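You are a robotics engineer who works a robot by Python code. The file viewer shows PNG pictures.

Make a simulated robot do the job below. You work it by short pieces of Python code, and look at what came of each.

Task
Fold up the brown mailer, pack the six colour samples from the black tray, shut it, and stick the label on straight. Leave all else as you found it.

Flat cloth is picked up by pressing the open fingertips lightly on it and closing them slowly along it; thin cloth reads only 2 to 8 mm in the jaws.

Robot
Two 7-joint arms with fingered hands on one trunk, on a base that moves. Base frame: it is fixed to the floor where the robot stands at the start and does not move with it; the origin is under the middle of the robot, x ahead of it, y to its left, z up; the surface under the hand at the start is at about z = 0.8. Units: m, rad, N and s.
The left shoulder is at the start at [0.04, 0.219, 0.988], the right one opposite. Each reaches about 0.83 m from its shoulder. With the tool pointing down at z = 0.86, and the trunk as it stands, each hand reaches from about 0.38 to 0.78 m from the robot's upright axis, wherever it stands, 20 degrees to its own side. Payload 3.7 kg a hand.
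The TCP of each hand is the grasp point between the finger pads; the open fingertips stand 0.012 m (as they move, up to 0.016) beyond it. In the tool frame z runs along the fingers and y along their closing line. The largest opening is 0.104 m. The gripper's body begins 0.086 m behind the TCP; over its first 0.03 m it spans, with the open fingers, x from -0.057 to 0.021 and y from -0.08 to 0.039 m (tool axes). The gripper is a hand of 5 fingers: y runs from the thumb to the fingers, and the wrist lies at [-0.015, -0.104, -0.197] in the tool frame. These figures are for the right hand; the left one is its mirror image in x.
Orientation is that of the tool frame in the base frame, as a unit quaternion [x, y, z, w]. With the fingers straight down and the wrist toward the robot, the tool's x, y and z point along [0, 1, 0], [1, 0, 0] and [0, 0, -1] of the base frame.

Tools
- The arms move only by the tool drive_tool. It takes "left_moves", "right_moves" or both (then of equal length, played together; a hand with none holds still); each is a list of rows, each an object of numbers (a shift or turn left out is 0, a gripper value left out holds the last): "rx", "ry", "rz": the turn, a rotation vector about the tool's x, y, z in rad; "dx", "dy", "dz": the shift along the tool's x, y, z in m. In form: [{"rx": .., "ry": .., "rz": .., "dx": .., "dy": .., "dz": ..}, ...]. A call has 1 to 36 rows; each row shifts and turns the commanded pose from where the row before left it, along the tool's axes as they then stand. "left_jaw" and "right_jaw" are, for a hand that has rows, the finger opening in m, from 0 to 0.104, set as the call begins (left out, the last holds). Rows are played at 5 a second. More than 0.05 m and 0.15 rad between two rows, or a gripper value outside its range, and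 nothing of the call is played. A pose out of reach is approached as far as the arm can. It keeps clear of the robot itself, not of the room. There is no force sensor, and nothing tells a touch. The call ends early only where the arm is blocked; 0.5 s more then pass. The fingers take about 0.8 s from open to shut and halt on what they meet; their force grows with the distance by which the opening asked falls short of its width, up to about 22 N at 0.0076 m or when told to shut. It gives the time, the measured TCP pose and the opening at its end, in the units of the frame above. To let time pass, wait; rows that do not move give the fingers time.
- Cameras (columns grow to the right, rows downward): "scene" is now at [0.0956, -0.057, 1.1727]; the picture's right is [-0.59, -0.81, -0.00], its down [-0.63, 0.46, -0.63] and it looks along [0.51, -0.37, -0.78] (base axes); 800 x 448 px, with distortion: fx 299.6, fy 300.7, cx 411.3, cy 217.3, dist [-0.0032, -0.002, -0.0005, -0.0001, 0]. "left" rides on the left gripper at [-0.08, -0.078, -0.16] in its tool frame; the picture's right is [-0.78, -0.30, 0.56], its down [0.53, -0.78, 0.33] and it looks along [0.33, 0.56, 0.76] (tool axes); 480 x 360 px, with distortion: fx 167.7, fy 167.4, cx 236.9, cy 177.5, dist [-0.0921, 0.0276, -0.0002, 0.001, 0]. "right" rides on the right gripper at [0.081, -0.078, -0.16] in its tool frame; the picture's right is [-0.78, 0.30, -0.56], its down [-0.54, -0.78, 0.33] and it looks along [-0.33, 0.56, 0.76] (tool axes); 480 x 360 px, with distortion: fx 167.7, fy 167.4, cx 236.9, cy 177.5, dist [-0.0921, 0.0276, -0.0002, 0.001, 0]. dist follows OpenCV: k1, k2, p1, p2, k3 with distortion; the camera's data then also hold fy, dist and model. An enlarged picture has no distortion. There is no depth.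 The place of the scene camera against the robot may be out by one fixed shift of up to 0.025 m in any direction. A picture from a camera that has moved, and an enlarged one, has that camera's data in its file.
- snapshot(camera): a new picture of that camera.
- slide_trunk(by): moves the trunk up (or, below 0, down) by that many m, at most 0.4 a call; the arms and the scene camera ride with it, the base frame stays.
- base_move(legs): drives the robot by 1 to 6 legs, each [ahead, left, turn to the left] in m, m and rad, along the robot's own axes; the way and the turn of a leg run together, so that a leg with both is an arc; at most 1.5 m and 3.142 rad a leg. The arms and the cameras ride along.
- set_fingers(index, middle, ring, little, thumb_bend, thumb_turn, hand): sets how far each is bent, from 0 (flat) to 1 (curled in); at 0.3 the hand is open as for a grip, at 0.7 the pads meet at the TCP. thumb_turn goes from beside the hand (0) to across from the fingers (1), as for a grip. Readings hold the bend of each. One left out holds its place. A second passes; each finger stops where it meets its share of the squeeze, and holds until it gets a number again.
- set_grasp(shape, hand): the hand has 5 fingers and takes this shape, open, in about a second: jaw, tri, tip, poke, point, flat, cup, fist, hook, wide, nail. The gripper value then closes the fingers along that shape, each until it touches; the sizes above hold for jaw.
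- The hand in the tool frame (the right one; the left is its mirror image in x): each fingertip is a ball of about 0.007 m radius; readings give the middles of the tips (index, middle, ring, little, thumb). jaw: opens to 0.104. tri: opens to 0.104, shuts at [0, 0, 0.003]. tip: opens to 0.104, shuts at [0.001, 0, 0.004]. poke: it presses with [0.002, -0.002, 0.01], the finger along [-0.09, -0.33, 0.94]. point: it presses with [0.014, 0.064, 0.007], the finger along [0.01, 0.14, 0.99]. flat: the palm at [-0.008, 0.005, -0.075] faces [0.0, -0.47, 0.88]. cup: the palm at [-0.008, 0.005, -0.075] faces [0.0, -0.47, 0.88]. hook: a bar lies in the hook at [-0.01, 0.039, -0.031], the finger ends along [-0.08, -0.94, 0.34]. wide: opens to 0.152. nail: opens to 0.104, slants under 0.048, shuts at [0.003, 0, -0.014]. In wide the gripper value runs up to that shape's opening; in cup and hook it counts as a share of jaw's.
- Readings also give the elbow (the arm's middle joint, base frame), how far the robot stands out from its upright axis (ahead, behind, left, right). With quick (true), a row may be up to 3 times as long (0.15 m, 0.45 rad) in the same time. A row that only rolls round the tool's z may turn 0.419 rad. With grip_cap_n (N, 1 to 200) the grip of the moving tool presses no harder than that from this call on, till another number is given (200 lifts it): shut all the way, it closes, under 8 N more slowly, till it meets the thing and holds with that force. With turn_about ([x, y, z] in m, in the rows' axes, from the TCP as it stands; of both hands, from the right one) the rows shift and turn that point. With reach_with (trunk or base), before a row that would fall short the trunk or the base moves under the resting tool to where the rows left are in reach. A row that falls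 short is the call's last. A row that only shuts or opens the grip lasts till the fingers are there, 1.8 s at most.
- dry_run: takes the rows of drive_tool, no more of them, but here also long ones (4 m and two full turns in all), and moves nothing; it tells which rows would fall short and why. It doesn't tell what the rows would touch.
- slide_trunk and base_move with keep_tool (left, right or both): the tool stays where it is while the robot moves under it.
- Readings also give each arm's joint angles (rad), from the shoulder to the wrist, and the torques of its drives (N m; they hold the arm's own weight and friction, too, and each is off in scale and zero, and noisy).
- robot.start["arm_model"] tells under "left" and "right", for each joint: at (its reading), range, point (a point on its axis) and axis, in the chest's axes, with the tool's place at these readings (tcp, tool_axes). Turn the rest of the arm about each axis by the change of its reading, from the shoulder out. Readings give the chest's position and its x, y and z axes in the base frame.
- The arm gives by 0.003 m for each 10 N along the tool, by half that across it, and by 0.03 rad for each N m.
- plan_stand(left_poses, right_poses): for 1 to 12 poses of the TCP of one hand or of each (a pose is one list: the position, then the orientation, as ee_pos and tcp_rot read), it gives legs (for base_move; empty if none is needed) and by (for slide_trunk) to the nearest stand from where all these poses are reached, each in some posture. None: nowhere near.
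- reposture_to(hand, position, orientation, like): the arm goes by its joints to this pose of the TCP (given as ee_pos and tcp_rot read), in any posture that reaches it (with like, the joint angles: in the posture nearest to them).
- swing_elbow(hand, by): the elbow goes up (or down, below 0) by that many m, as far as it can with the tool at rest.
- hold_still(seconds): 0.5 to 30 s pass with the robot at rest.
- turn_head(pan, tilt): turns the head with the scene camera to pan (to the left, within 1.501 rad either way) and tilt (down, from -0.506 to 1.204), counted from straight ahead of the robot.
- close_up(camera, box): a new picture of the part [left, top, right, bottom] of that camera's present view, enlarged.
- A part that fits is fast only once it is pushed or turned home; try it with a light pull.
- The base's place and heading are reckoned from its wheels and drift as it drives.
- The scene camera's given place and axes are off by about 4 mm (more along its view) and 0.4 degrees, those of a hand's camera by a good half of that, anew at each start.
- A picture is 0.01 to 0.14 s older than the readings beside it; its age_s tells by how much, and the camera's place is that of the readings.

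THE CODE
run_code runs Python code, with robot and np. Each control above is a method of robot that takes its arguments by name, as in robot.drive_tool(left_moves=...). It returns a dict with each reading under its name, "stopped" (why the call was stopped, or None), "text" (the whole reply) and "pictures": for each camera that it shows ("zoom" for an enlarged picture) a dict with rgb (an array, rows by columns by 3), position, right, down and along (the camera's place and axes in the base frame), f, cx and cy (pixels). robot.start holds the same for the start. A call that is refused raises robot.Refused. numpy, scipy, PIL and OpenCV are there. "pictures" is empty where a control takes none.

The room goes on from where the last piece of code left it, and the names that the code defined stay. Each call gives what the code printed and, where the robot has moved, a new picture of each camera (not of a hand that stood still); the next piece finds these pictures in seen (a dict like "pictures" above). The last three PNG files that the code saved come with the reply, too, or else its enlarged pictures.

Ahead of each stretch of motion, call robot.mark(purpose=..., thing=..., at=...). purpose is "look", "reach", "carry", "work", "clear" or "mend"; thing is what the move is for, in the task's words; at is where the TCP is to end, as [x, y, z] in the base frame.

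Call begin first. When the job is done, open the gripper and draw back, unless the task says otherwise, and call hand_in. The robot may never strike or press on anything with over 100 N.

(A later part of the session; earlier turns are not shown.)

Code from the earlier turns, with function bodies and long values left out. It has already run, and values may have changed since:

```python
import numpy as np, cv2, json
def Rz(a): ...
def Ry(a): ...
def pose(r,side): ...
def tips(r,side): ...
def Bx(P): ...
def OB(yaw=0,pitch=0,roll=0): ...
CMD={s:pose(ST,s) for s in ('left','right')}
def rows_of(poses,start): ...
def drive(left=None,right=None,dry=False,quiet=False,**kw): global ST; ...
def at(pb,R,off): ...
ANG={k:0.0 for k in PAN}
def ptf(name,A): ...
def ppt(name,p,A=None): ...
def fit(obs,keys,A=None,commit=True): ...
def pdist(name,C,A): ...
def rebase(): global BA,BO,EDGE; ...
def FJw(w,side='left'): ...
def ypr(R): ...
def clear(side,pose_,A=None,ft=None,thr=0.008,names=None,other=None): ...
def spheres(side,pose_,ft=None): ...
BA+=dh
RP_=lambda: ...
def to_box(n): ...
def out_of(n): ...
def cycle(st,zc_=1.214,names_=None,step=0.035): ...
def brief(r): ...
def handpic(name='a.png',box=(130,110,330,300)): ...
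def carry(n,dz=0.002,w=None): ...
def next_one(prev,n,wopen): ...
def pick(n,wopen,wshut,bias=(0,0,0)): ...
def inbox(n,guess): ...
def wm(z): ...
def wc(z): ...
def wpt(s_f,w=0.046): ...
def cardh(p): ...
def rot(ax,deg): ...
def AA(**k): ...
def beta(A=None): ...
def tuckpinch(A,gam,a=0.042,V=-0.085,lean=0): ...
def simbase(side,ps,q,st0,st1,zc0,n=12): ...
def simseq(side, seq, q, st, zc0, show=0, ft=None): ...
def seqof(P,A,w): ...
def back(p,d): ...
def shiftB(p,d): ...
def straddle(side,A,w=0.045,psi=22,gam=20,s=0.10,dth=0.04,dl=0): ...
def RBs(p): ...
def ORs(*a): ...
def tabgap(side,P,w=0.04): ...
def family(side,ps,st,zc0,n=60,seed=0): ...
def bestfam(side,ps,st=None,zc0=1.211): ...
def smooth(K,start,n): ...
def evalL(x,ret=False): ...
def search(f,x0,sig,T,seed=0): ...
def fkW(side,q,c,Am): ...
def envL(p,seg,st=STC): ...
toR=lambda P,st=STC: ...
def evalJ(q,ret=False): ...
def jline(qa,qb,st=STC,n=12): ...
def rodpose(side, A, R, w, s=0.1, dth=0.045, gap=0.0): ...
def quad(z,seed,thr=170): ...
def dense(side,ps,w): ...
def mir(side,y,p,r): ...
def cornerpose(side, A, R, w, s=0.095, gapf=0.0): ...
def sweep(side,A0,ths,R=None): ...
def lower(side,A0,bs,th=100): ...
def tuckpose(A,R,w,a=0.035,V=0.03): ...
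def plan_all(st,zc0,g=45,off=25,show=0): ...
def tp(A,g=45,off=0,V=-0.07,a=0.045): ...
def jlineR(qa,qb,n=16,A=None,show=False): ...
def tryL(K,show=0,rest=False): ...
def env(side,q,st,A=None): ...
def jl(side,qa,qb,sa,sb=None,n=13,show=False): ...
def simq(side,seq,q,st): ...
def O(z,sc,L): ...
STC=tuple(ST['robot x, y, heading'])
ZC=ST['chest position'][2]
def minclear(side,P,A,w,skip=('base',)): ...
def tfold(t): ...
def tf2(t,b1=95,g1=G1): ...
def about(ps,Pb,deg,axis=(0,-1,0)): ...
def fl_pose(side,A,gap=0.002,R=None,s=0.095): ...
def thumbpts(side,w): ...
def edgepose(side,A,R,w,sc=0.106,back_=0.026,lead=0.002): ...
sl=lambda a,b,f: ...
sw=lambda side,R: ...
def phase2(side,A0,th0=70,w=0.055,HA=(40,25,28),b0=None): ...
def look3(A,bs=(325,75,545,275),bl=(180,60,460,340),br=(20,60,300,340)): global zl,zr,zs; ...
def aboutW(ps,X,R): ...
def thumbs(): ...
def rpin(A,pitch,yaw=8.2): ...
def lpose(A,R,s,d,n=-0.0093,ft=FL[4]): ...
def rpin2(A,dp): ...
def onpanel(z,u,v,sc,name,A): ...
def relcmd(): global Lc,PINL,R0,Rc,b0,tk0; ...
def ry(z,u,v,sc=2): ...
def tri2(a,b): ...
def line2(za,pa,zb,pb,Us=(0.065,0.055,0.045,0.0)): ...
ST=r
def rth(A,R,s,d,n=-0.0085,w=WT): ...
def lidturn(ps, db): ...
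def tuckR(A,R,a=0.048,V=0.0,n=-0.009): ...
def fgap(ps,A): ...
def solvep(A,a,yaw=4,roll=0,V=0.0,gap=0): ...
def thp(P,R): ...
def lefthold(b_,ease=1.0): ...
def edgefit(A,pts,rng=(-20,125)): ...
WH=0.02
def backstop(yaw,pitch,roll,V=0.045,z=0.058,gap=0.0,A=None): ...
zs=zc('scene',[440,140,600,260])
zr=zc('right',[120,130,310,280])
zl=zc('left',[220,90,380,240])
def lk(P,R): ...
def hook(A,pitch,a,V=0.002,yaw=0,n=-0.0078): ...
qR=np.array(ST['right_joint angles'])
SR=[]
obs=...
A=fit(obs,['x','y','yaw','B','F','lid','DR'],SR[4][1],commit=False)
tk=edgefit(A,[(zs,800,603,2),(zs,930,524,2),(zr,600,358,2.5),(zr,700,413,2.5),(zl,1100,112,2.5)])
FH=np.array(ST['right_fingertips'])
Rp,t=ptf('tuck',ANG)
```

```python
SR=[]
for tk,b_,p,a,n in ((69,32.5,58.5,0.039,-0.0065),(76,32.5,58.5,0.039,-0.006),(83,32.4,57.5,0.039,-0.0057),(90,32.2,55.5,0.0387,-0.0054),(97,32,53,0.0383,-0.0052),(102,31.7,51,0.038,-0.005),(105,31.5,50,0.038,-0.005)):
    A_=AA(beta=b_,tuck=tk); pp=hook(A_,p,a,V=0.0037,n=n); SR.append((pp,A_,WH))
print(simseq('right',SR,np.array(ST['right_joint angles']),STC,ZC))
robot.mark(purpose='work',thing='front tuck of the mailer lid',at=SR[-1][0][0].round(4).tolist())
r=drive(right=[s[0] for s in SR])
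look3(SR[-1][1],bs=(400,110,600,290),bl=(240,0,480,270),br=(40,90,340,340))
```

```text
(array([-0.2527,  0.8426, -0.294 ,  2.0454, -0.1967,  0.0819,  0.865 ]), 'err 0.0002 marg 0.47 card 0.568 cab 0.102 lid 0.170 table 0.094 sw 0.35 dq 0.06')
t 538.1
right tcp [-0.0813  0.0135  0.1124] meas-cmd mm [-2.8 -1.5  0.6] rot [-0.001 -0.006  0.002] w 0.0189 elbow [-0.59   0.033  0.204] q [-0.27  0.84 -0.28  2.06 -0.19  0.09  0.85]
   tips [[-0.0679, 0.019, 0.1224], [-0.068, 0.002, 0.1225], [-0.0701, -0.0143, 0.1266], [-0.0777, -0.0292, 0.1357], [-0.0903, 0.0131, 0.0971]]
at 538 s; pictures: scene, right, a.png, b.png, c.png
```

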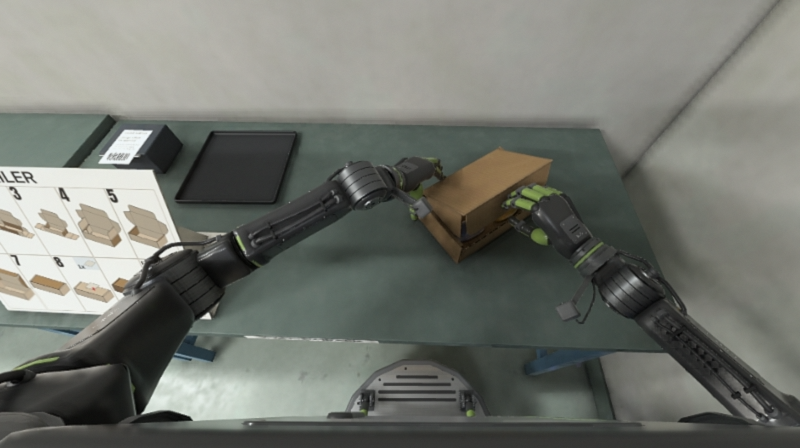

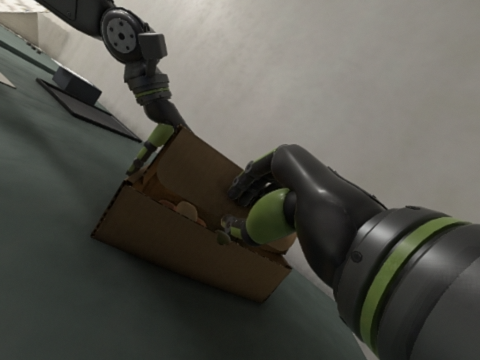

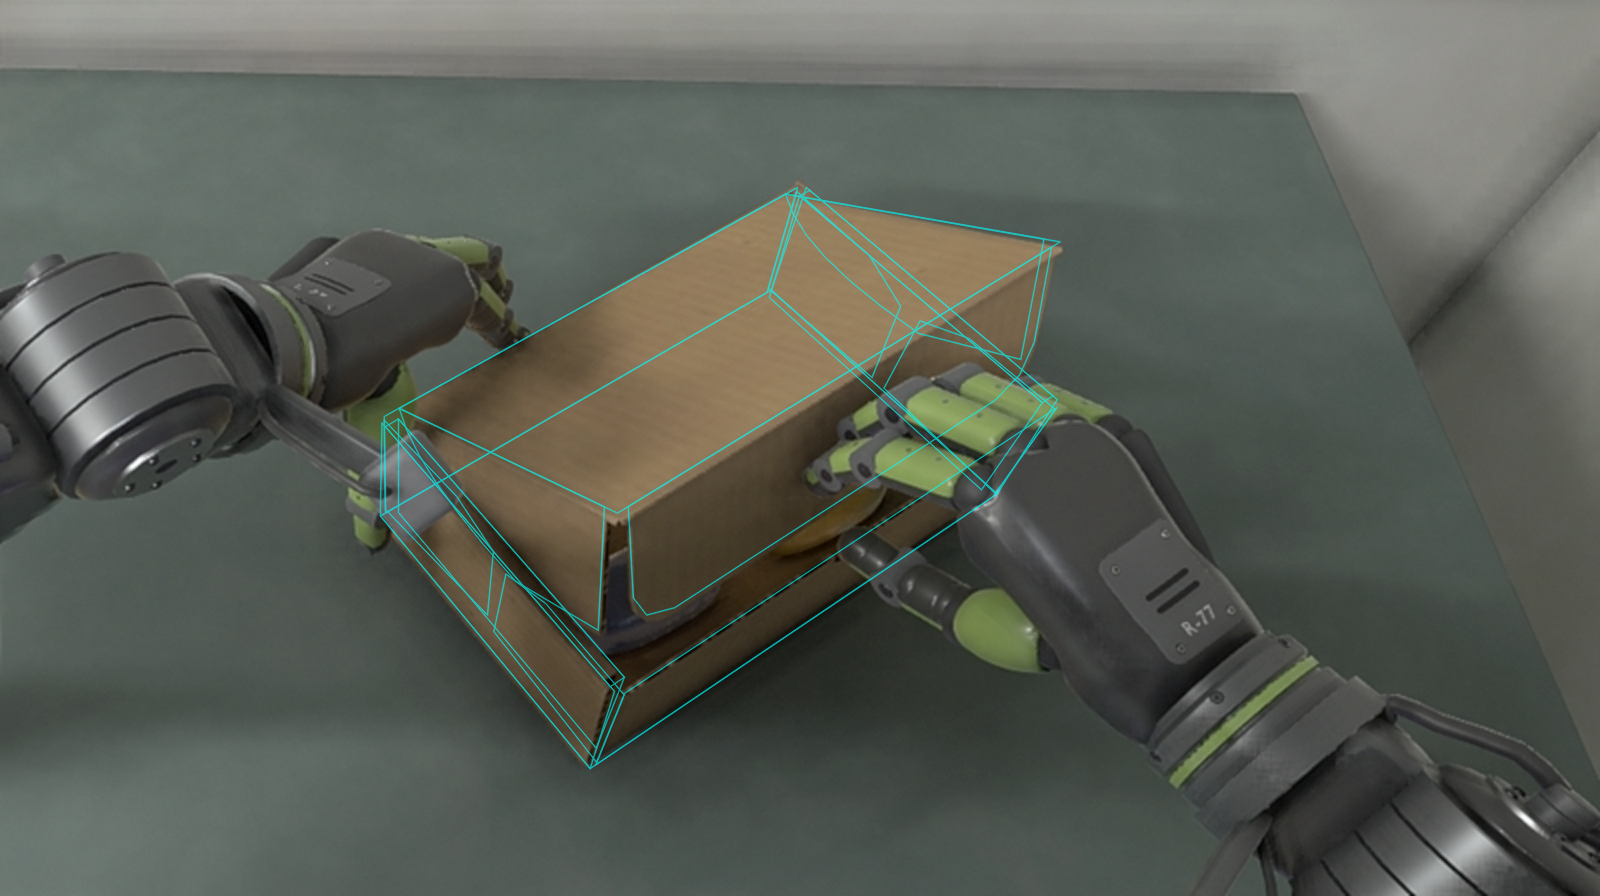

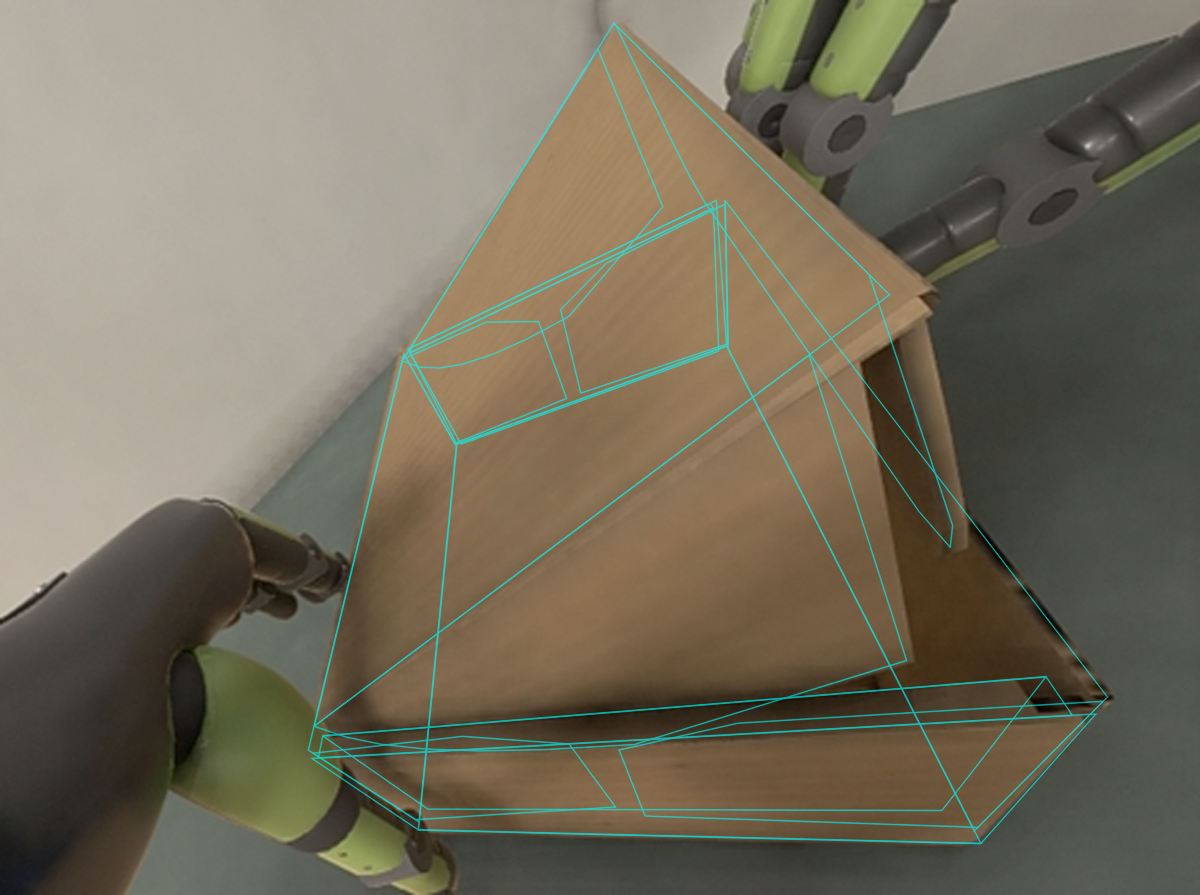

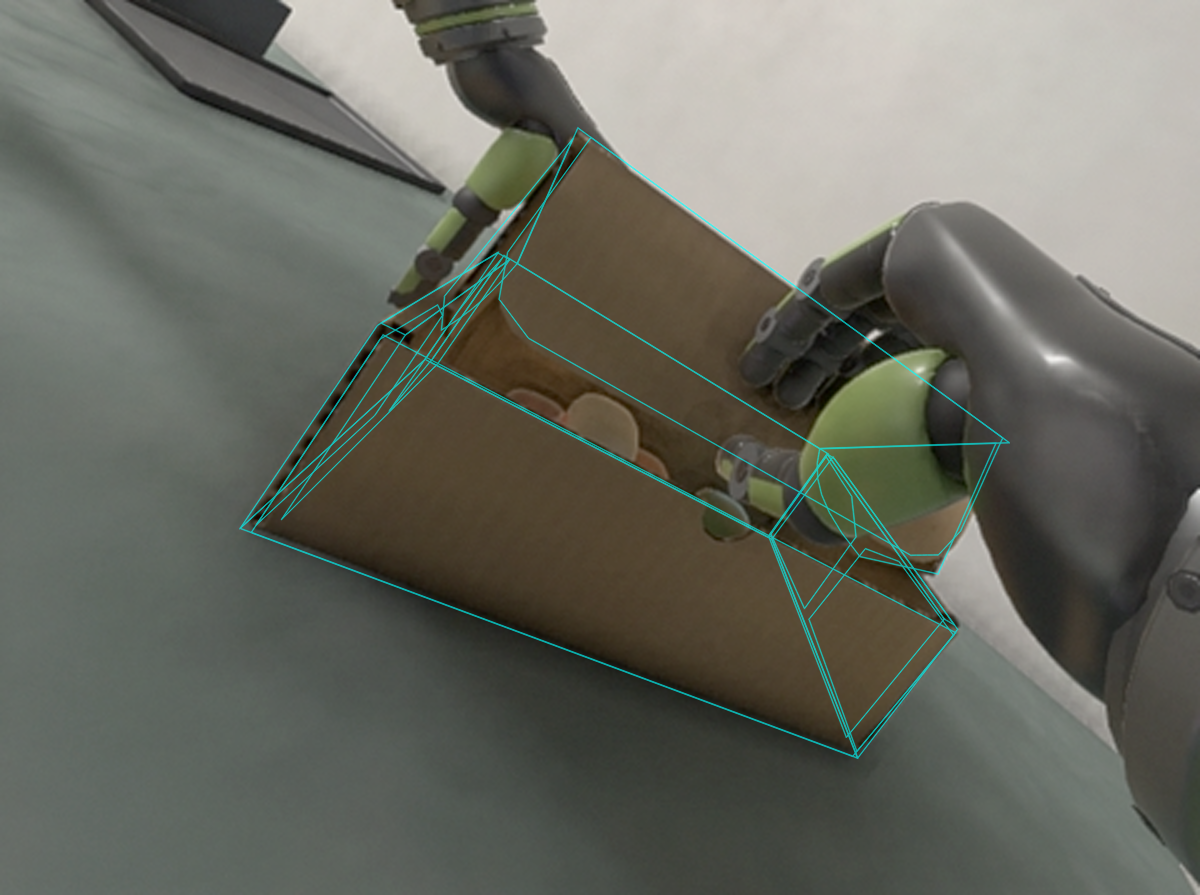

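```python
obs=O(zs,2,[(1062,250,'lid',(0.3065,-0.115)),(616,522,'lid',(0.3065,0.115)),(623,695,'F',(-0.1525,0.123)),(592,767,'base',(-0.079,0.126))])+O(zl,2.5,[(928,305,'lid',(0.3065,0.115)),(912,660,'DL',(0.277,0.179)),(1110,698,'F',(-0.1525,0.123)),(980,843,'base',(-0.079,0.126)),(620,22,'lid',(0.3065,-0.115))])+O(zr,2.5,[(579,134,'lid',(0.3065,0.115)),(383,335,'F',(-0.1525,0.123)),(953,631,'F',(-0.1525,-0.123)),(246,531,'base',(-0.079,0.126)),(856,756,'base',(-0.079,-0.126))])
A=fit(obs,['x','y','yaw','B','F','lid'],SR[-1][1],commit=False); print(beta(A))
tk=edgefit(A,[(zs,740,573,2),(zs,800,533,2),(zr,600,377,2.5),(zr,700,435,2.5)]); print(tk); A['tuck']=tk[0]
ANG.update(A); rebase(); b0=beta(); tk0=ANG['tuck']; FH=np.array(ST['right_fingertips']); HG=ppt('lid',(0.1525,0))
Rp,t=ptf('tuck',ANG); print(((Bx(tips(ST,'right'))-t)@Rp-[0.3065,0,0]).round(4).tolist())
print('edge',ppt('tuck',(0.374,0)),'wall',ppt('F',(-0.1525,0)),[ppt('tuck',(0.374,0),AA(beta=b)).round(4) for b in (26,23,19)])
p0,R0=CMD['right']; Xr=p0+R0@FH[1]; SR=[]
for f in np.cumsum([0.6,1,1,1,1,0.6])/5.2:
    db=(b0-19)*f; X=lidturn((Xr,np.eye(3)),db)[0]; pp=(X-R0@FH[1],R0); A_=AA(beta=b0-db); SR.append((pp,A_,WH)); print(round(b0-db,1),clear('right',shiftB(pp,(-0.0028,-0.0015,0.0006)),A_,FH,thr=0.012))
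print(simseq('right',SR,np.array(ST['right_joint angles']),STC,ZC))
```

```text
{'x': 0.0004, 'y': -0.0, 'yaw': 0.1, 'B': 89.1, 'F': 87.8, 'lid': 60.3} res mm [0.9 1.9 1.1 1.  0.9 0.8 0.5 0.2 1.  1.7 0.1 0.8 1.6 0.4]
30.632938896241086
(np.float64(104.5), array([ 0.2, -0.1, -3.1, -2.7]))
frame [ 0.4599 -0.3947  0.8   ] 30.031733904344286 edge -0.13056127529394435
[[0.036, 0.0192, -0.0062], [0.0359, 0.0022, -0.0063], [0.0325, -0.0141, -0.0095], [0.0259, -0.029, -0.0194], [0.0664, 0.0133, -0.0206]]
edge [-0.0711  0.      0.0904] wall [-0.0818  0.      0.0767] [array([-0.0717,  0.    ,  0.0781]), array([-0.0716,  0.    ,  0.0702]), array([-0.0707,  0.    ,  0.0596])]
29.3 {'F': ('tip4', 11), 'lid': ('f1', 9), 'tuck': ('tip0', -2)}
27.1 {'F': ('tip4', 7), 'lid': ('f1', 8), 'tuck': ('tip0', -2)}
24.8 {'F': ('tip4', 5), 'lid': ('f1', 7), 'tuck': ('tip0', -2)}
22.6 {'F': ('tip4', 5), 'lid': ('f1', 6), 'tuck': ('tip0', -2)}
20.3 {'F': ('tip4', 6), 'lid': ('f1', 5), 'tuck': ('f1', -3)}
19.0 {'F': ('tip4', 6), 'lid': ('f1', 4), 'tuck': ('f1', -3)}
(array([-0.2885,  0.7798, -0.2867,  1.9682, -0.2193,  0.1656,  0.8179]), 'err 0.0001 marg 0.47 card 0.568 cab 0.127 lid 0.191 table 0.083 sw 0.35 dq 0.02')
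at 538 s; pictures: none, as the robot has not moved
```

```python
SR=[]
for f in np.cumsum([0.6,1,1,1,1,0.6])/5.2:
    db=(b0-19)*f; X=lidturn((Xr,np.eye(3)),db)[0]+Rz(BA)@np.array([-0.001*f,0,0]); R=Rz(BA)@Ry(-3.5*f)@Rz(-BA)@R0; SR.append(((X-R@FH[1],R),AA(beta=b0-db),WH))
robot.mark(purpose='work',thing='front tuck of the mailer lid',at=SR[-1][0][0].round(4).tolist())
r=drive(right=[s[0] for s in SR])
look3(SR[-1][1],bs=(400,110,600,290),bl=(240,0,480,270),br=(40,90,340,340))
```

```text
t 539.8
right tcp [-0.0884  0.0157  0.0808] meas-cmd mm [-3.2  0.5  0.1] rot [-0.005 -0.001  0.003] w 0.0206 elbow [-0.585  0.065  0.181] q [-0.32  0.72 -0.24  1.93 -0.22  0.26  0.78]
   tips [[-0.0748, 0.0219, 0.0917], [-0.0749, 0.0044, 0.0924], [-0.0781, -0.0121, 0.0957], [-0.0863, -0.0269, 0.1044], [-0.0969, 0.0156, 0.0657]]
at 540 s; pictures: scene, right, left, a.png, b.png, c.png
```

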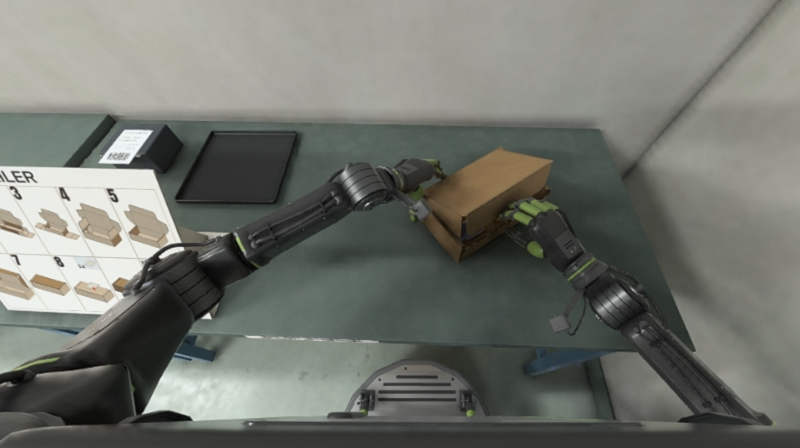

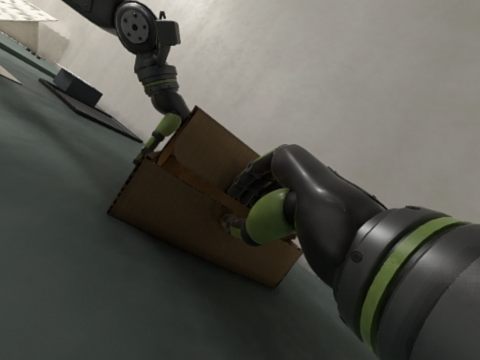

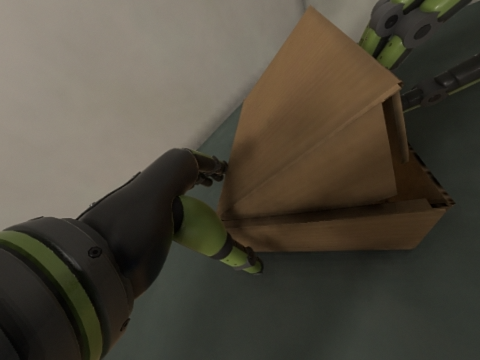

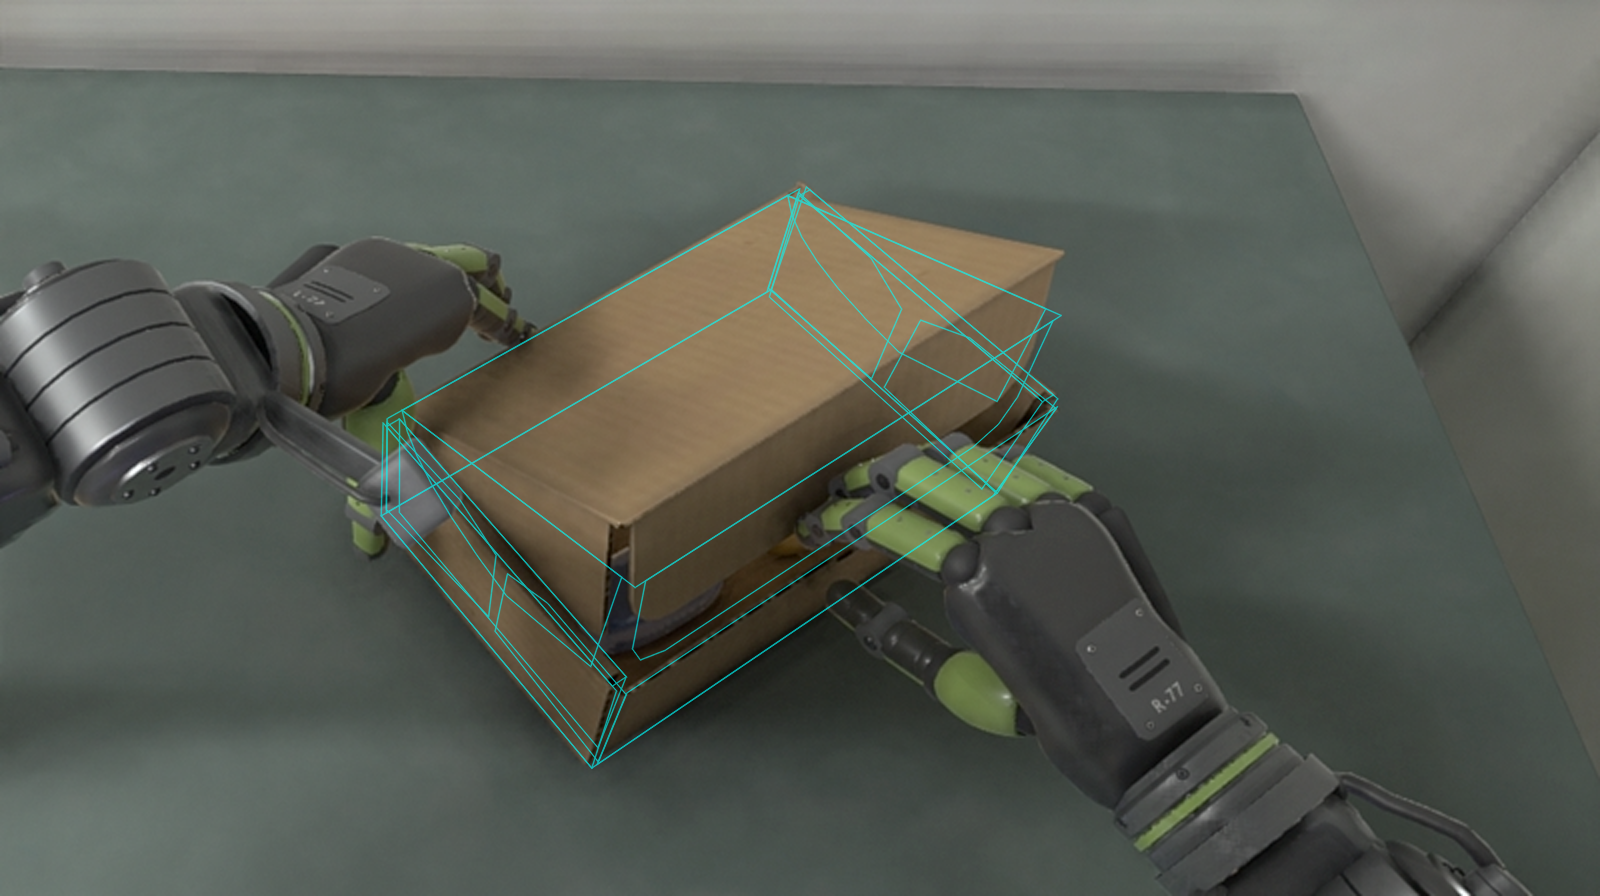

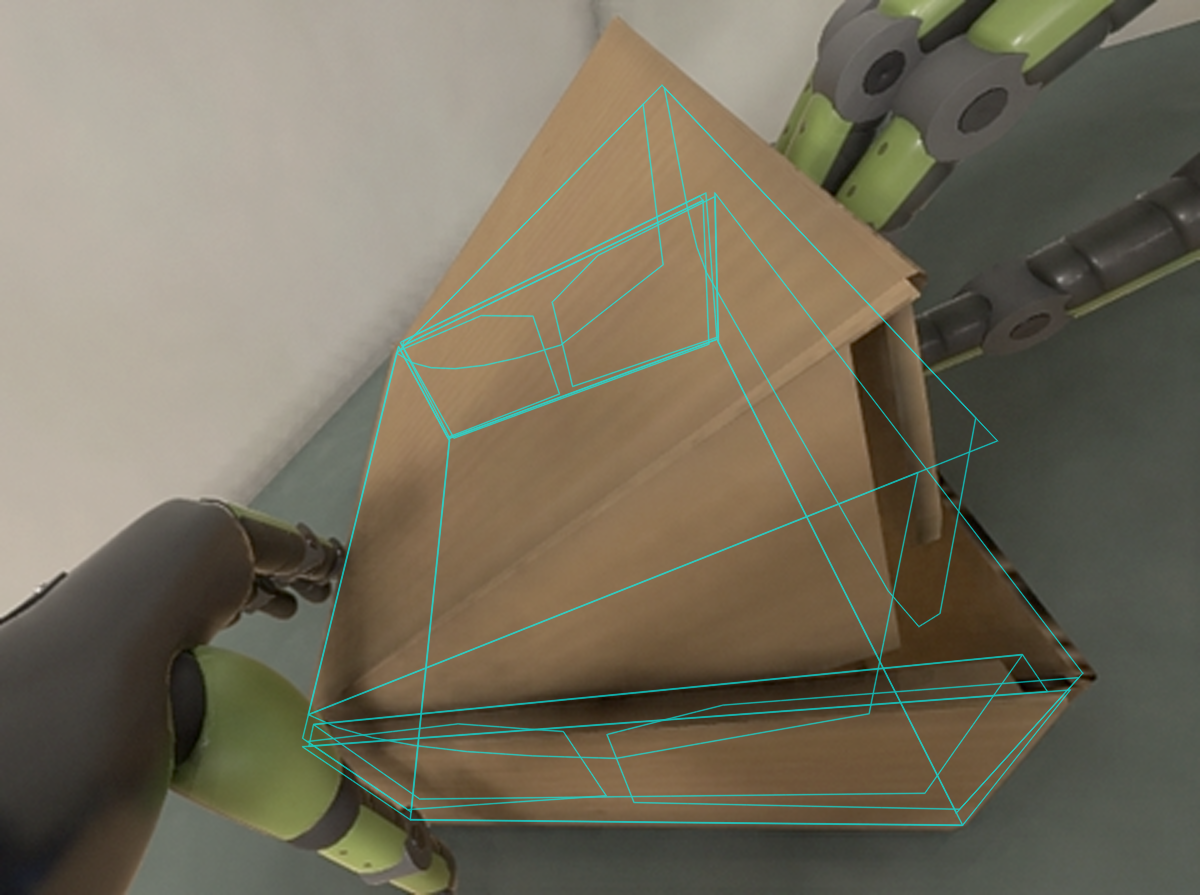

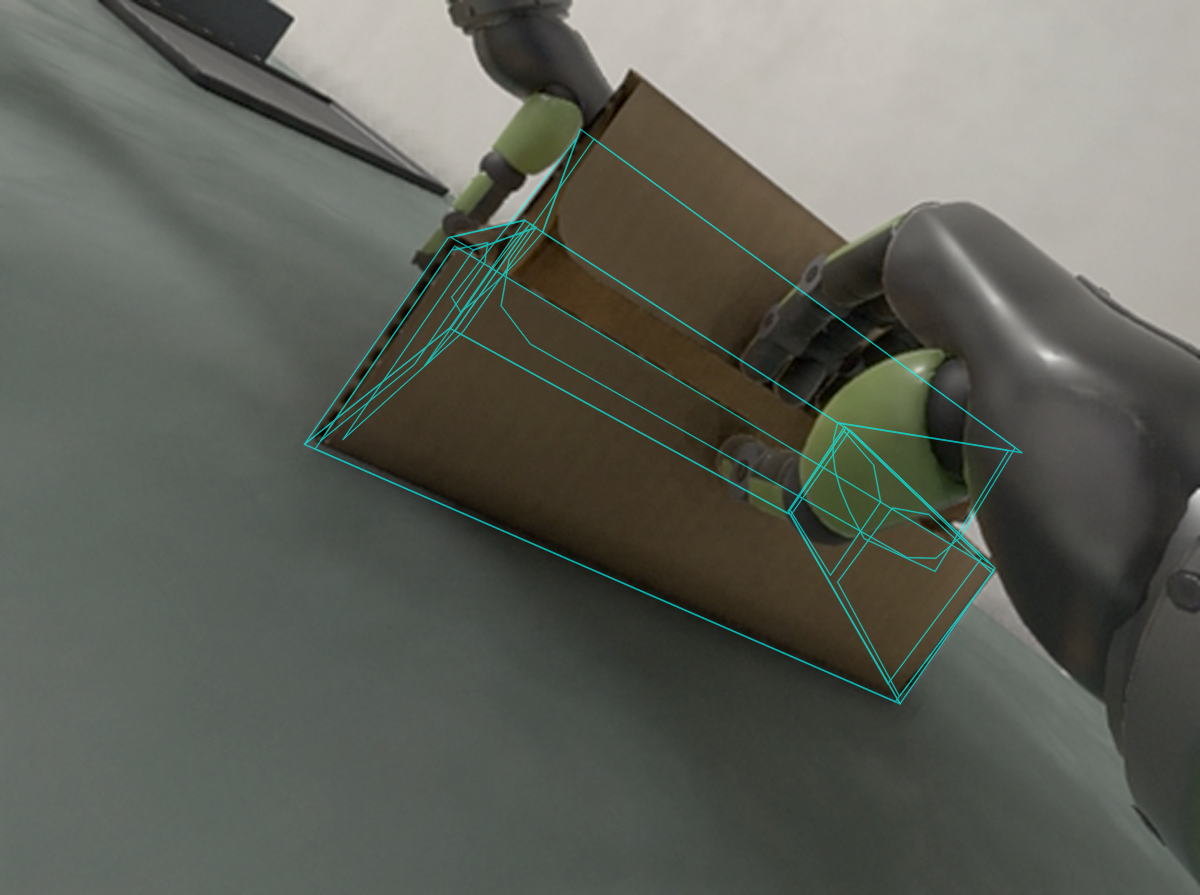

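```python
ANG.update(AA(beta=30.3,tuck=106)); FH=np.array(ST['right_fingertips']); qR=np.array(ST['right_joint angles'])
Rp,t=ptf('tuck',ANG); print(((Bx(tips(ST,'right'))-t)@Rp-[0.3065,0,0]).round(4).tolist(),ypr(CMD['right'][1]))
K=[hook(AA(beta=31,tuck=96),52,0.063,V=0.004,n=-0.0055),hook(AA(beta=34,tuck=80),50,0.063,V=0.004,n=-0.006),hook(AA(beta=39,tuck=64),48,0.062,V=0.004,n=-0.007)]
RH=OB(0,46,0); K+=[at((-0.118,0.008,0.178),RH,FH[4]),at((-0.106,0.008,0.207),RH,FH[4])]
P=smooth(K,CMD['right'],13)
for pp in P:
    T=Bx(pp[0]+FH@pp[1].T); print(T[1].round(3),T[4].round(3),{k:v for k,v in clear('right',pp,AA(beta=42,tuck=60),FH,thr=0.01).items() if k in ('F','tuck')},{k:v for k,v in clear('right',pp,AA(beta=36,tuck=55),FH,thr=0.01).items() if k in ('tuck',)})
print(simseq('right',seqof(P,AA(beta=42,tuck=60),WH),qR,STC,ZC))
```

```text
[[0.0663, 0.0219, -0.0058], [0.0656, 0.0044, -0.0061], [0.0632, -0.0121, -0.01], [0.0568, -0.0269, -0.0201], [0.0969, 0.0156, -0.0208]] [-0.1 53.5  0. ]
[-0.077  0.004  0.096] [-0.099  0.015  0.069] {'F': ('tip4', 8), 'tuck': ('f1', 9)} {'tuck': ('f2', -4)}
[-0.086  0.004  0.104] [-0.109  0.015  0.078] {'tuck': ('f1', 5)} {'tuck': ('f1', -8)}
[-0.093  0.004  0.115] [-0.116  0.015  0.089] {'tuck': ('f1', -2)} {'tuck': ('f0', -8)}
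[-0.097  0.004  0.126] [-0.121  0.016  0.101] {'tuck': ('f1', -3)} {'tuck': ('f0', -9)}
[-0.098  0.004  0.139] [-0.123  0.016  0.114] {'tuck': ('f1', -4)} {'tuck': ('f0', -7)}
[-0.099  0.004  0.152] [-0.123  0.016  0.127] {'tuck': ('f0', -5)} {'tuck': ('tip0', -6)}
[-0.098  0.003  0.164] [-0.123  0.014  0.14 ] {'tuck': ('tip0', -4)} {'tuck': ('tip0', 6)}
[-0.097  0.001  0.177] [-0.122  0.012  0.153] {'tuck': ('tip0', 8)} {'tuck': ('tip4', 7)}
[-0.096 -0.002  0.189] [-0.121  0.01   0.165] {} {}
[-0.093 -0.003  0.201] [-0.118  0.008  0.178] {} {}
[-0.089 -0.004  0.213] [-0.114  0.007  0.189] {} {}
[-0.083 -0.004  0.225] [-0.109  0.008  0.201] {} {}
[-0.081 -0.003  0.231] [-0.106  0.008  0.207] {} {}
(array([-0.2884,  1.2077, -0.1091,  2.3469,  0.0183, -0.1692,  1.0301]), 'err 0.0002 marg 0.17 card 0.572 cab 0.108 lid 0.170 table 0.075 sw 0.27 dq 0.05')
at 540 s; pictures: none, as the robot has not moved
```

```python
robot.mark(purpose='mend',thing='front tuck of the mailer lid',at=P[-1][0].round(4).tolist())
r=drive(right=P)
look3(AA(beta=42,tuck=60),bs=(400,110,600,290),bl=(240,0,480,270),br=(40,90,340,340))
```

```text
t 542.7
right tcp [-0.0987  0.0073  0.22  ] meas-cmd mm [-3.1 -0.7 -0.9] rot [-0.002 -0.002  0.004] w 0.0201 elbow [-0.606 -0.034  0.305] q [-0.31  1.21 -0.1   2.36 -0.05 -0.17  1.09]
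   tips [[-0.0838, 0.0135, 0.229], [-0.0838, -0.004, 0.2297], [-0.0865, -0.0205, 0.2334], [-0.0934, -0.0354, 0.243], [-0.109, 0.0073, 0.2061]]
at 543 s; pictures: scene, right, a.png, b.png, c.png
```

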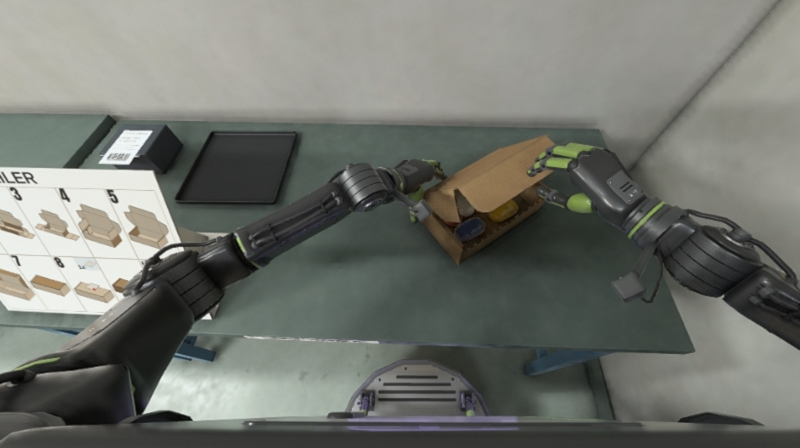

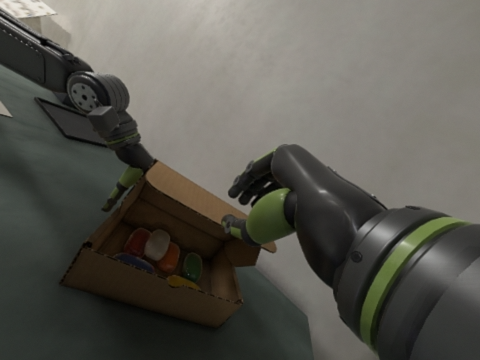

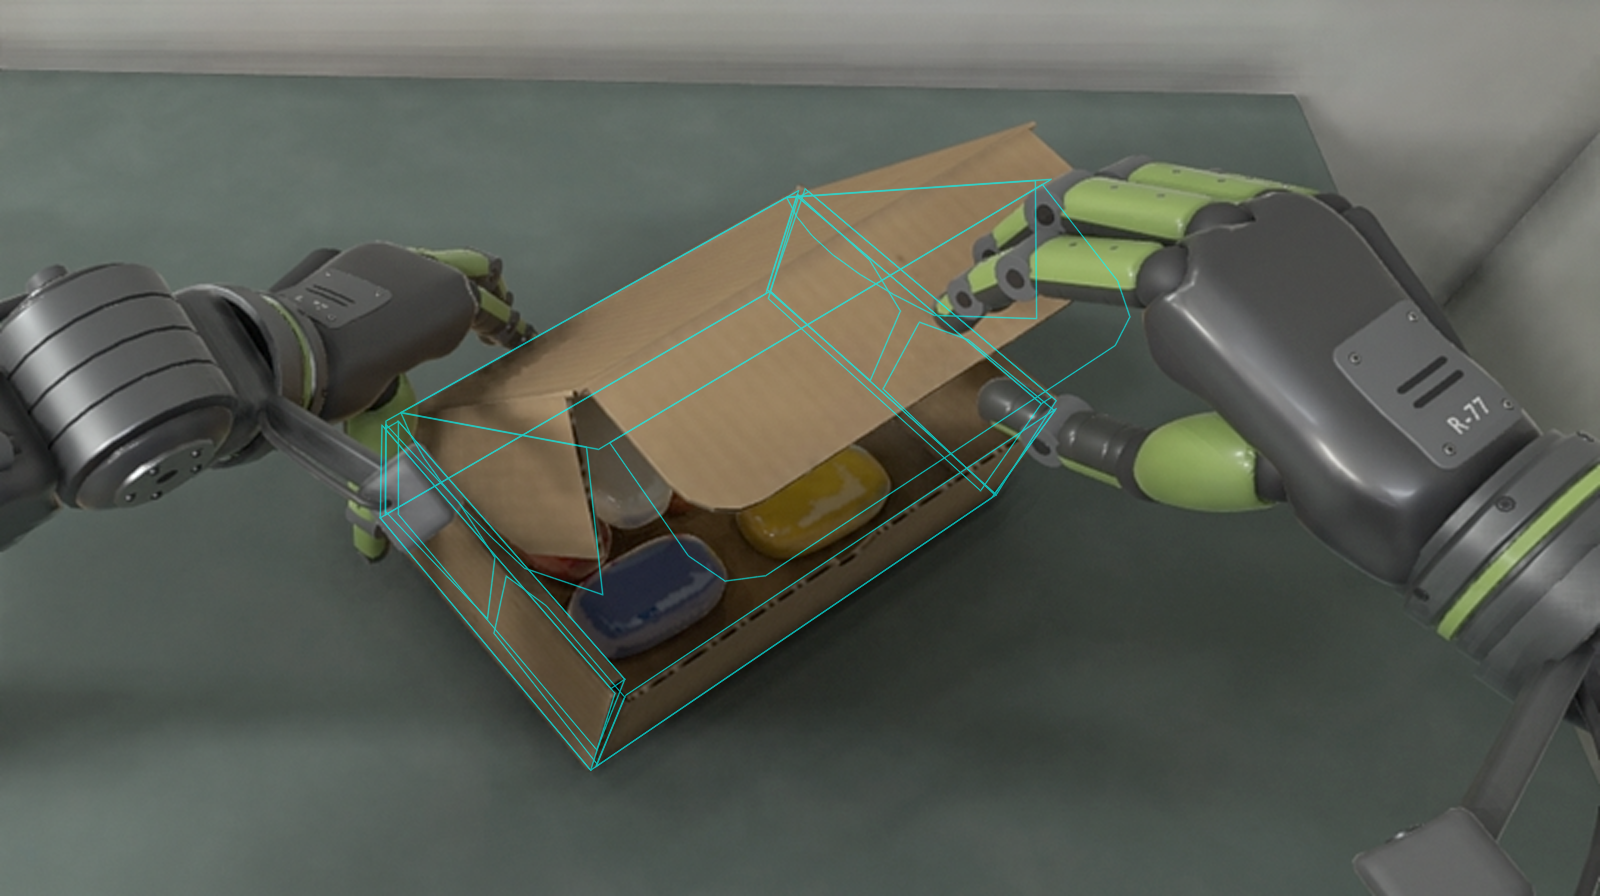

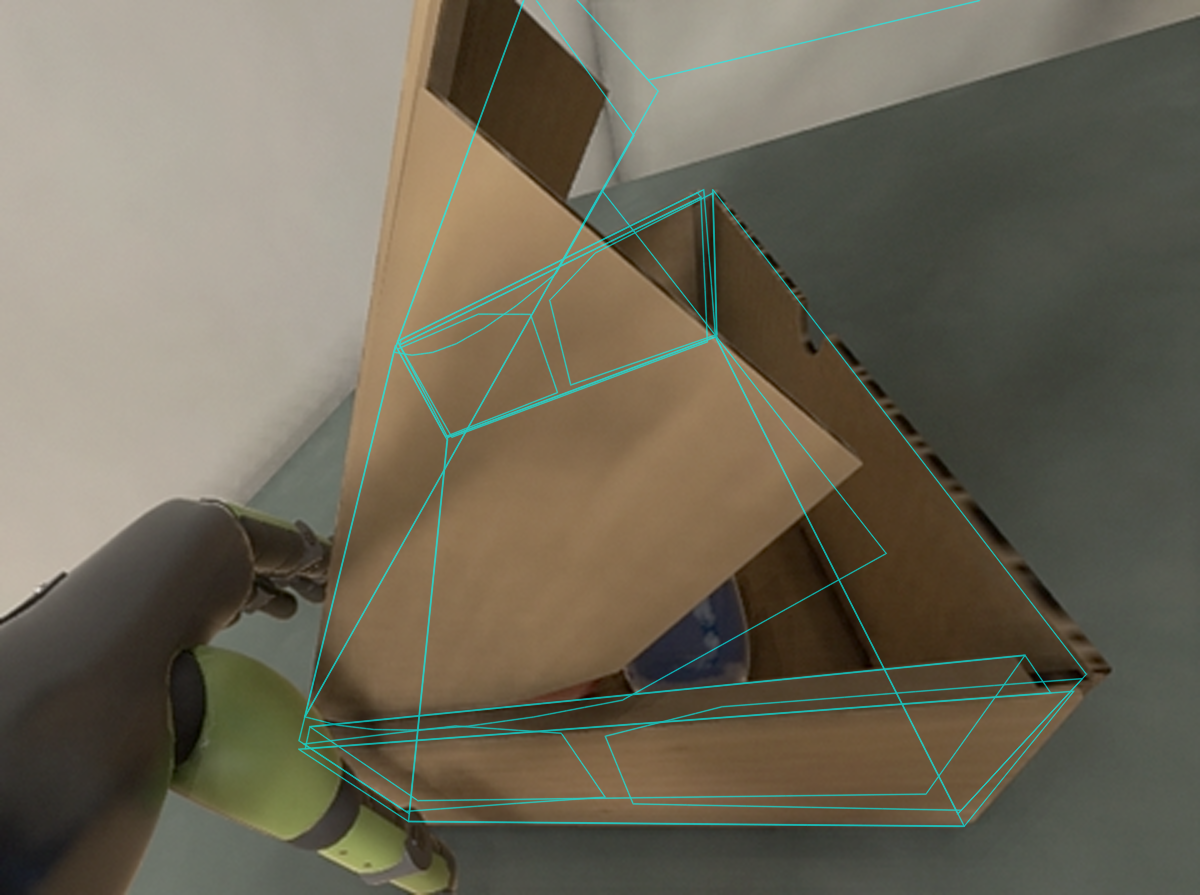

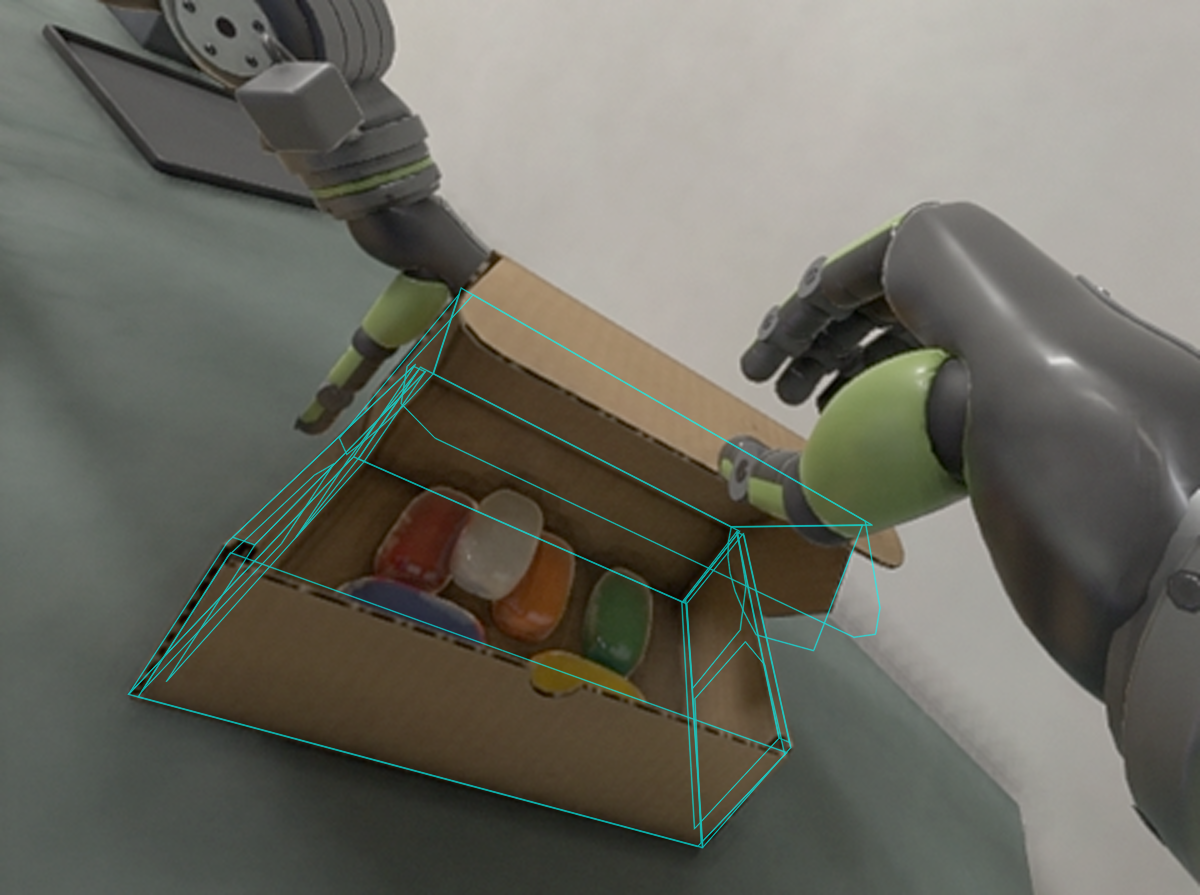

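```python
obs=O(zs,2,[(1034,123,'lid',(0.3065,-0.115)),(574,392,'lid',(0.3065,0.115)),(624,700,'F',(-0.1525,0.123)),(592,769,'base',(-0.079,0.126)),(596,558,'DL',(0.277,0.179))])+O(zl,2.5,[(860,463,'DL',(0.277,0.179)),(607,92,'DR',(0.277,-0.179)),(1108,672,'F',(-0.1525,0.123)),(965,826,'base',(-0.079,0.126)),(716,192,'F',(-0.1525,-0.123))])+O(zr,2.5,[(493,252,'lid',(0.3065,0.115)),(228,553,'F',(-0.1525,0.123)),(786,753,'F',(-0.1525,-0.123)),(134,697,'base',(-0.079,0.126)),(702,846,'base',(-0.079,-0.126)),(830,611,'DR',(0.277,-0.179))])
A=fit(obs,['x','y','yaw','B','F','lid','DR','DL'],AA(beta=51),commit=False); print(beta(A))
tk=edgefit(A,[(zs,820,461,2),(zs,950,378,2),(zr,560,387,2.5),(zr,700,463,2.5)]); print(tk); A['tuck']=tk[0]
ANG.update(A); rebase(); b0=beta(); tk0=ANG['tuck']; HG=ppt('lid',(0.1525,0)); qR=np.array(ST['right_joint angles'])
WT=0.048; FR_=np.array(FJw(WT,'right')); print(Bx(tips(ST,'left'))[0],clear('left',pose(ST,'left'),ANG,thr=0.02))
VT=0.004; aT=0.045
seq=[]
for tk,b_,p in ((tk0+2,b0,36),(tk0+9,b0-1.5,31),(tk0+16,b0-3.5,26),(tk0+23,b0-6,22),(85,42,19),(92,40,18),(98,38,18),(103,35.5,20),(105,33,23),(105,30,26),(105,27,29),(104.5,24,31),(104,21.5,32)):
    A_=AA(beta=b_,tuck=tk); ps=tuckR(A_,OB(0,p,0),aT,VT,n=-0.009); g,n,T=fgap(ps,A_); seq.append((ps,A_,WT)); print(round(tk),round(b_,1),p,'fgap %.1f'%(g*1000),n,(T[0]*1000).round(),clear('right',ps,A_,FR_,thr=0.008,other=spheres('left',pose(ST,'left'))))
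pre=tuckR(ANG,OB(0,40,0),aT+0.002,VT,n=-0.017); P0=smooth([shiftB((pre[0],OB(0,44,0)),(-0.018,0,0.006)),pre],CMD['right'],3)
for ps in P0: print(Bx(ps[0]+ps[1]@FR_[4]).round(3),clear('right',ps,ANG,FR_,thr=0.02))
print(simseq('right',seqof(P0,ANG,WT)+seq,qR,STC,ZC,2))
```

```text
{'x': 0.0003, 'y': 0.0002, 'yaw': 0.2, 'B': 89.8, 'F': 86.7, 'lid': 39.6, 'DR': 86.8, 'DL': 85.8} res mm [0.4 0.4 1.7 0.7 0.5 1.2 0.5 0.7 0.2 1.9 1.6 1.  0.4 2.  0.2 0.3]
50.555070950900856
(np.float64(57.5), array([-0.9, -0.7,  0. , -0.1]))
frame [ 0.46   -0.3944  0.8   ] 30.28091212372677 edge -0.1308302218344588
[0.0905 0.0368 0.0613] {'B': ('f0', 1), 'lid': ('f0', 1), 'BL': ('th', 16), 'DL': ('th', 15), 'OL': ('th', 11), 'TL': ('th', 11), 'IL': ('th', 18), 'table': ('tip4', 26)}
60 50.6 36 fgap 30.0 tip1 [ 25.  10. -29.] {'tuck': ('tip4', 0)}
66 49.1 31 fgap 19.7 tip1 [ 14.  10. -24.] {'tuck': ('tip4', 0)}
74 47.1 26 fgap 11.2 tip1 [  2.  10. -19.] {'tuck': ('tip4', 0)}
80 44.6 22 fgap 6.2 tip1 [-10.  10. -14.] {'lid': ('tip1', 6), 'tuck': ('tip4', 0)}
85 42 19 fgap 2.2 tip1 [-19.  10. -10.] {'lid': ('tip1', 2), 'tuck': ('tip4', 0)}
92 40 18 fgap -0.8 tip1 [-27.  10.  -7.] {'lid': ('tip1', -1), 'tuck': ('tip4', 0)}
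98 38 18 fgap -2.5 tip1 [-34.  10.  -6.] {'lid': ('tip1', -3), 'tuck': ('tip4', 0)}
103 35.5 20 fgap -2.9 tip1 [-38.  10.  -5.] {'lid': ('tip1', -3), 'tuck': ('tip4', 0)}
105 33 23 fgap -2.5 tip1 [-39.  10.  -6.] {'lid': ('tip1', -3), 'tuck': ('tip4', 0)}
105 30 26 fgap -2.5 tip1 [-39.  10.  -6.] {'lid': ('tip1', -3), 'tuck': ('tip4', 0)}
105 27 29 fgap -2.5 tip1 [-39.  10.  -6.] {'lid': ('tip1', -3), 'tuck': ('tip4', 0)}
104 24 31 fgap -3.2 tip1 [-40.  10.  -5.] {'lid': ('tip1', -3), 'tuck': ('tip4', 0)}
104 21.5 32 fgap -4.2 tip1 [-41.  10.  -4.] {'F': ('tip4', 5), 'lid': ('tip1', -4), 'tuck': ('tip4', 0)}
[-0.102  0.006  0.205] {'tuck': ('tip4', 15)}
[-0.077  0.004  0.211] {'tuck': ('tip4', 13)}
[-0.067  0.004  0.207] {'tuck': ('tip4', 8)}
0 e0.000 m0.18 card0.563 cab0.167 lid0.189 tab0.248 sw0.28 dq0.21 el [-0.02 -0.73  1.11] [-0.09  1.25 -0.27  2.34  0.01 -0.22  1.1 ]
2 e0.000 m0.24 card0.546 cab0.171 lid0.162 tab0.262 sw0.29 dq0.17 el [ 0.03 -0.73  1.12] [ 0.48  1.24 -0.76  2.27  0.28 -0.36  0.93]
4 e0.000 m0.27 card0.544 cab0.171 lid0.163 tab0.272 sw0.30 dq0.14 el [ 0.06 -0.73  1.13] [ 0.72  1.22 -0.97  2.24  0.54 -0.49  0.75]
6 e0.000 m0.31 card0.545 cab0.171 lid0.174 tab0.271 sw0.31 dq0.07 el [ 0.08 -0.72  1.13] [ 0.83  1.17 -1.07  2.2   0.72 -0.63  0.62]
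8 e0.000 m0.35 card0.547 cab0.171 lid0.169 tab0.265 sw0.32 dq0.02 el [ 0.09 -0.72  1.13] [ 0.84  1.14 -1.11  2.16  0.75 -0.68  0.58]
10 e0.000 m0.37 card0.548 cab0.171 lid0.158 tab0.246 sw0.33 dq0.07 el [ 0.08 -0.72  1.12] [ 0.77  1.13 -1.11  2.14  0.65 -0.6   0.61]
12 e0.000 m0.38 card0.553 cab0.171 lid0.157 tab0.215 sw0.33 dq0.12 el [ 0.06 -0.72  1.1 ] [ 0.61  1.15 -1.04  2.14  0.43 -0.45  0.74]
14 e0.000 m0.40 card0.557 cab0.171 lid0.157 tab0.185 sw0.34 dq0.10 el [ 0.04 -0.72  1.09] [ 0.41  1.13 -0.91  2.11  0.2  -0.33  0.86]
15 e0.000 m0.42 card0.557 cab0.171 lid0.156 tab0.176 sw0.34 dq0.06 el [ 0.03 -0.71  1.08] [ 0.35  1.12 -0.87  2.09  0.15 -0.3   0.88]
(array([ 0.3507,  1.1205, -0.8691,  2.0945,  0.1463, -0.3023,  0.8756]), 'err 0.0002 marg 0.18 card 0.544 cab 0.167 lid 0.156 table 0.176 sw 0.28 dq 0.40')
at 543 s; pictures: none, as the robot has not moved
```

```python
seq=[]
for tk,b_,p in ((tk0+2,b0,36),(tk0+9,b0-1.5,31),(tk0+16,b0-3.5,26.5),(tk0+23,b0-6,23),(86,42,20),(92,40,19),(98,38,0),(103,35.5,0),(105,33,0),(105.5,31,0)):
    A_=AA(beta=b_,tuck=tk); p=max(p,solvep(A_,aT,yaw=0,V=VT,gap=-0.0003)[0]); ps=shiftB(tuckR(A_,OB(0,p,0),aT,VT,n=-0.009),(0.0028,0,0)); seq.append((ps,A_,WT)); print(round(tk),round(b_,1),p,end=' | ')
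P=[shiftB(p,(0.0028,0,0)) for p in smooth([shiftB((pre[0],OB(0,44,0)),(-0.018,0,0.006)),pre],shiftB(CMD['right'],(-0.0028,0,0)),4)]+[s[0] for s in seq]
print(robot.dry_run(right_moves=rows_of(P,CMD['right']))['text'][:60])
robot.mark(purpose='work',thing='front tuck and lid of the mailer',at=P[-1][0].round(4).tolist())
r=drive(right=P,right_jaw=WT)
look3(seq[-1][1],bs=(400,110,600,290),bl=(240,0,480,270),br=(40,90,340,340))
```

```text
60 50.6 36 | 66 49.1 31 | 74 47.1 26.5 | 80 44.6 23 | 86 42 20 | 92 40 19 | 98 38 21.5 | 103 35.5 24.25 | 105 33 26.5 | 106 31 28.5 | every row is in reach
right fingertips at the last pose, as 
t 546.0
right tcp [-0.0471  0.0044  0.1316] meas-cmd mm [-3.5  0.4 -0.8] rot [-0.006  0.006 -0.006] w 0.0478 elbow [-0.518 -0.073  0.295] q [ 0.51  1.13 -0.94  2.15  0.39 -0.44  0.73]
   tips [[-0.0175, 0.0107, 0.1424], [-0.0174, -0.0064, 0.1426], [-0.0192, -0.025, 0.1466], [-0.0232, -0.039, 0.1583], [-0.0741, 0.0039, 0.1141]]
at 546 s; pictures: scene, right, a.png, b.png, c.png
```

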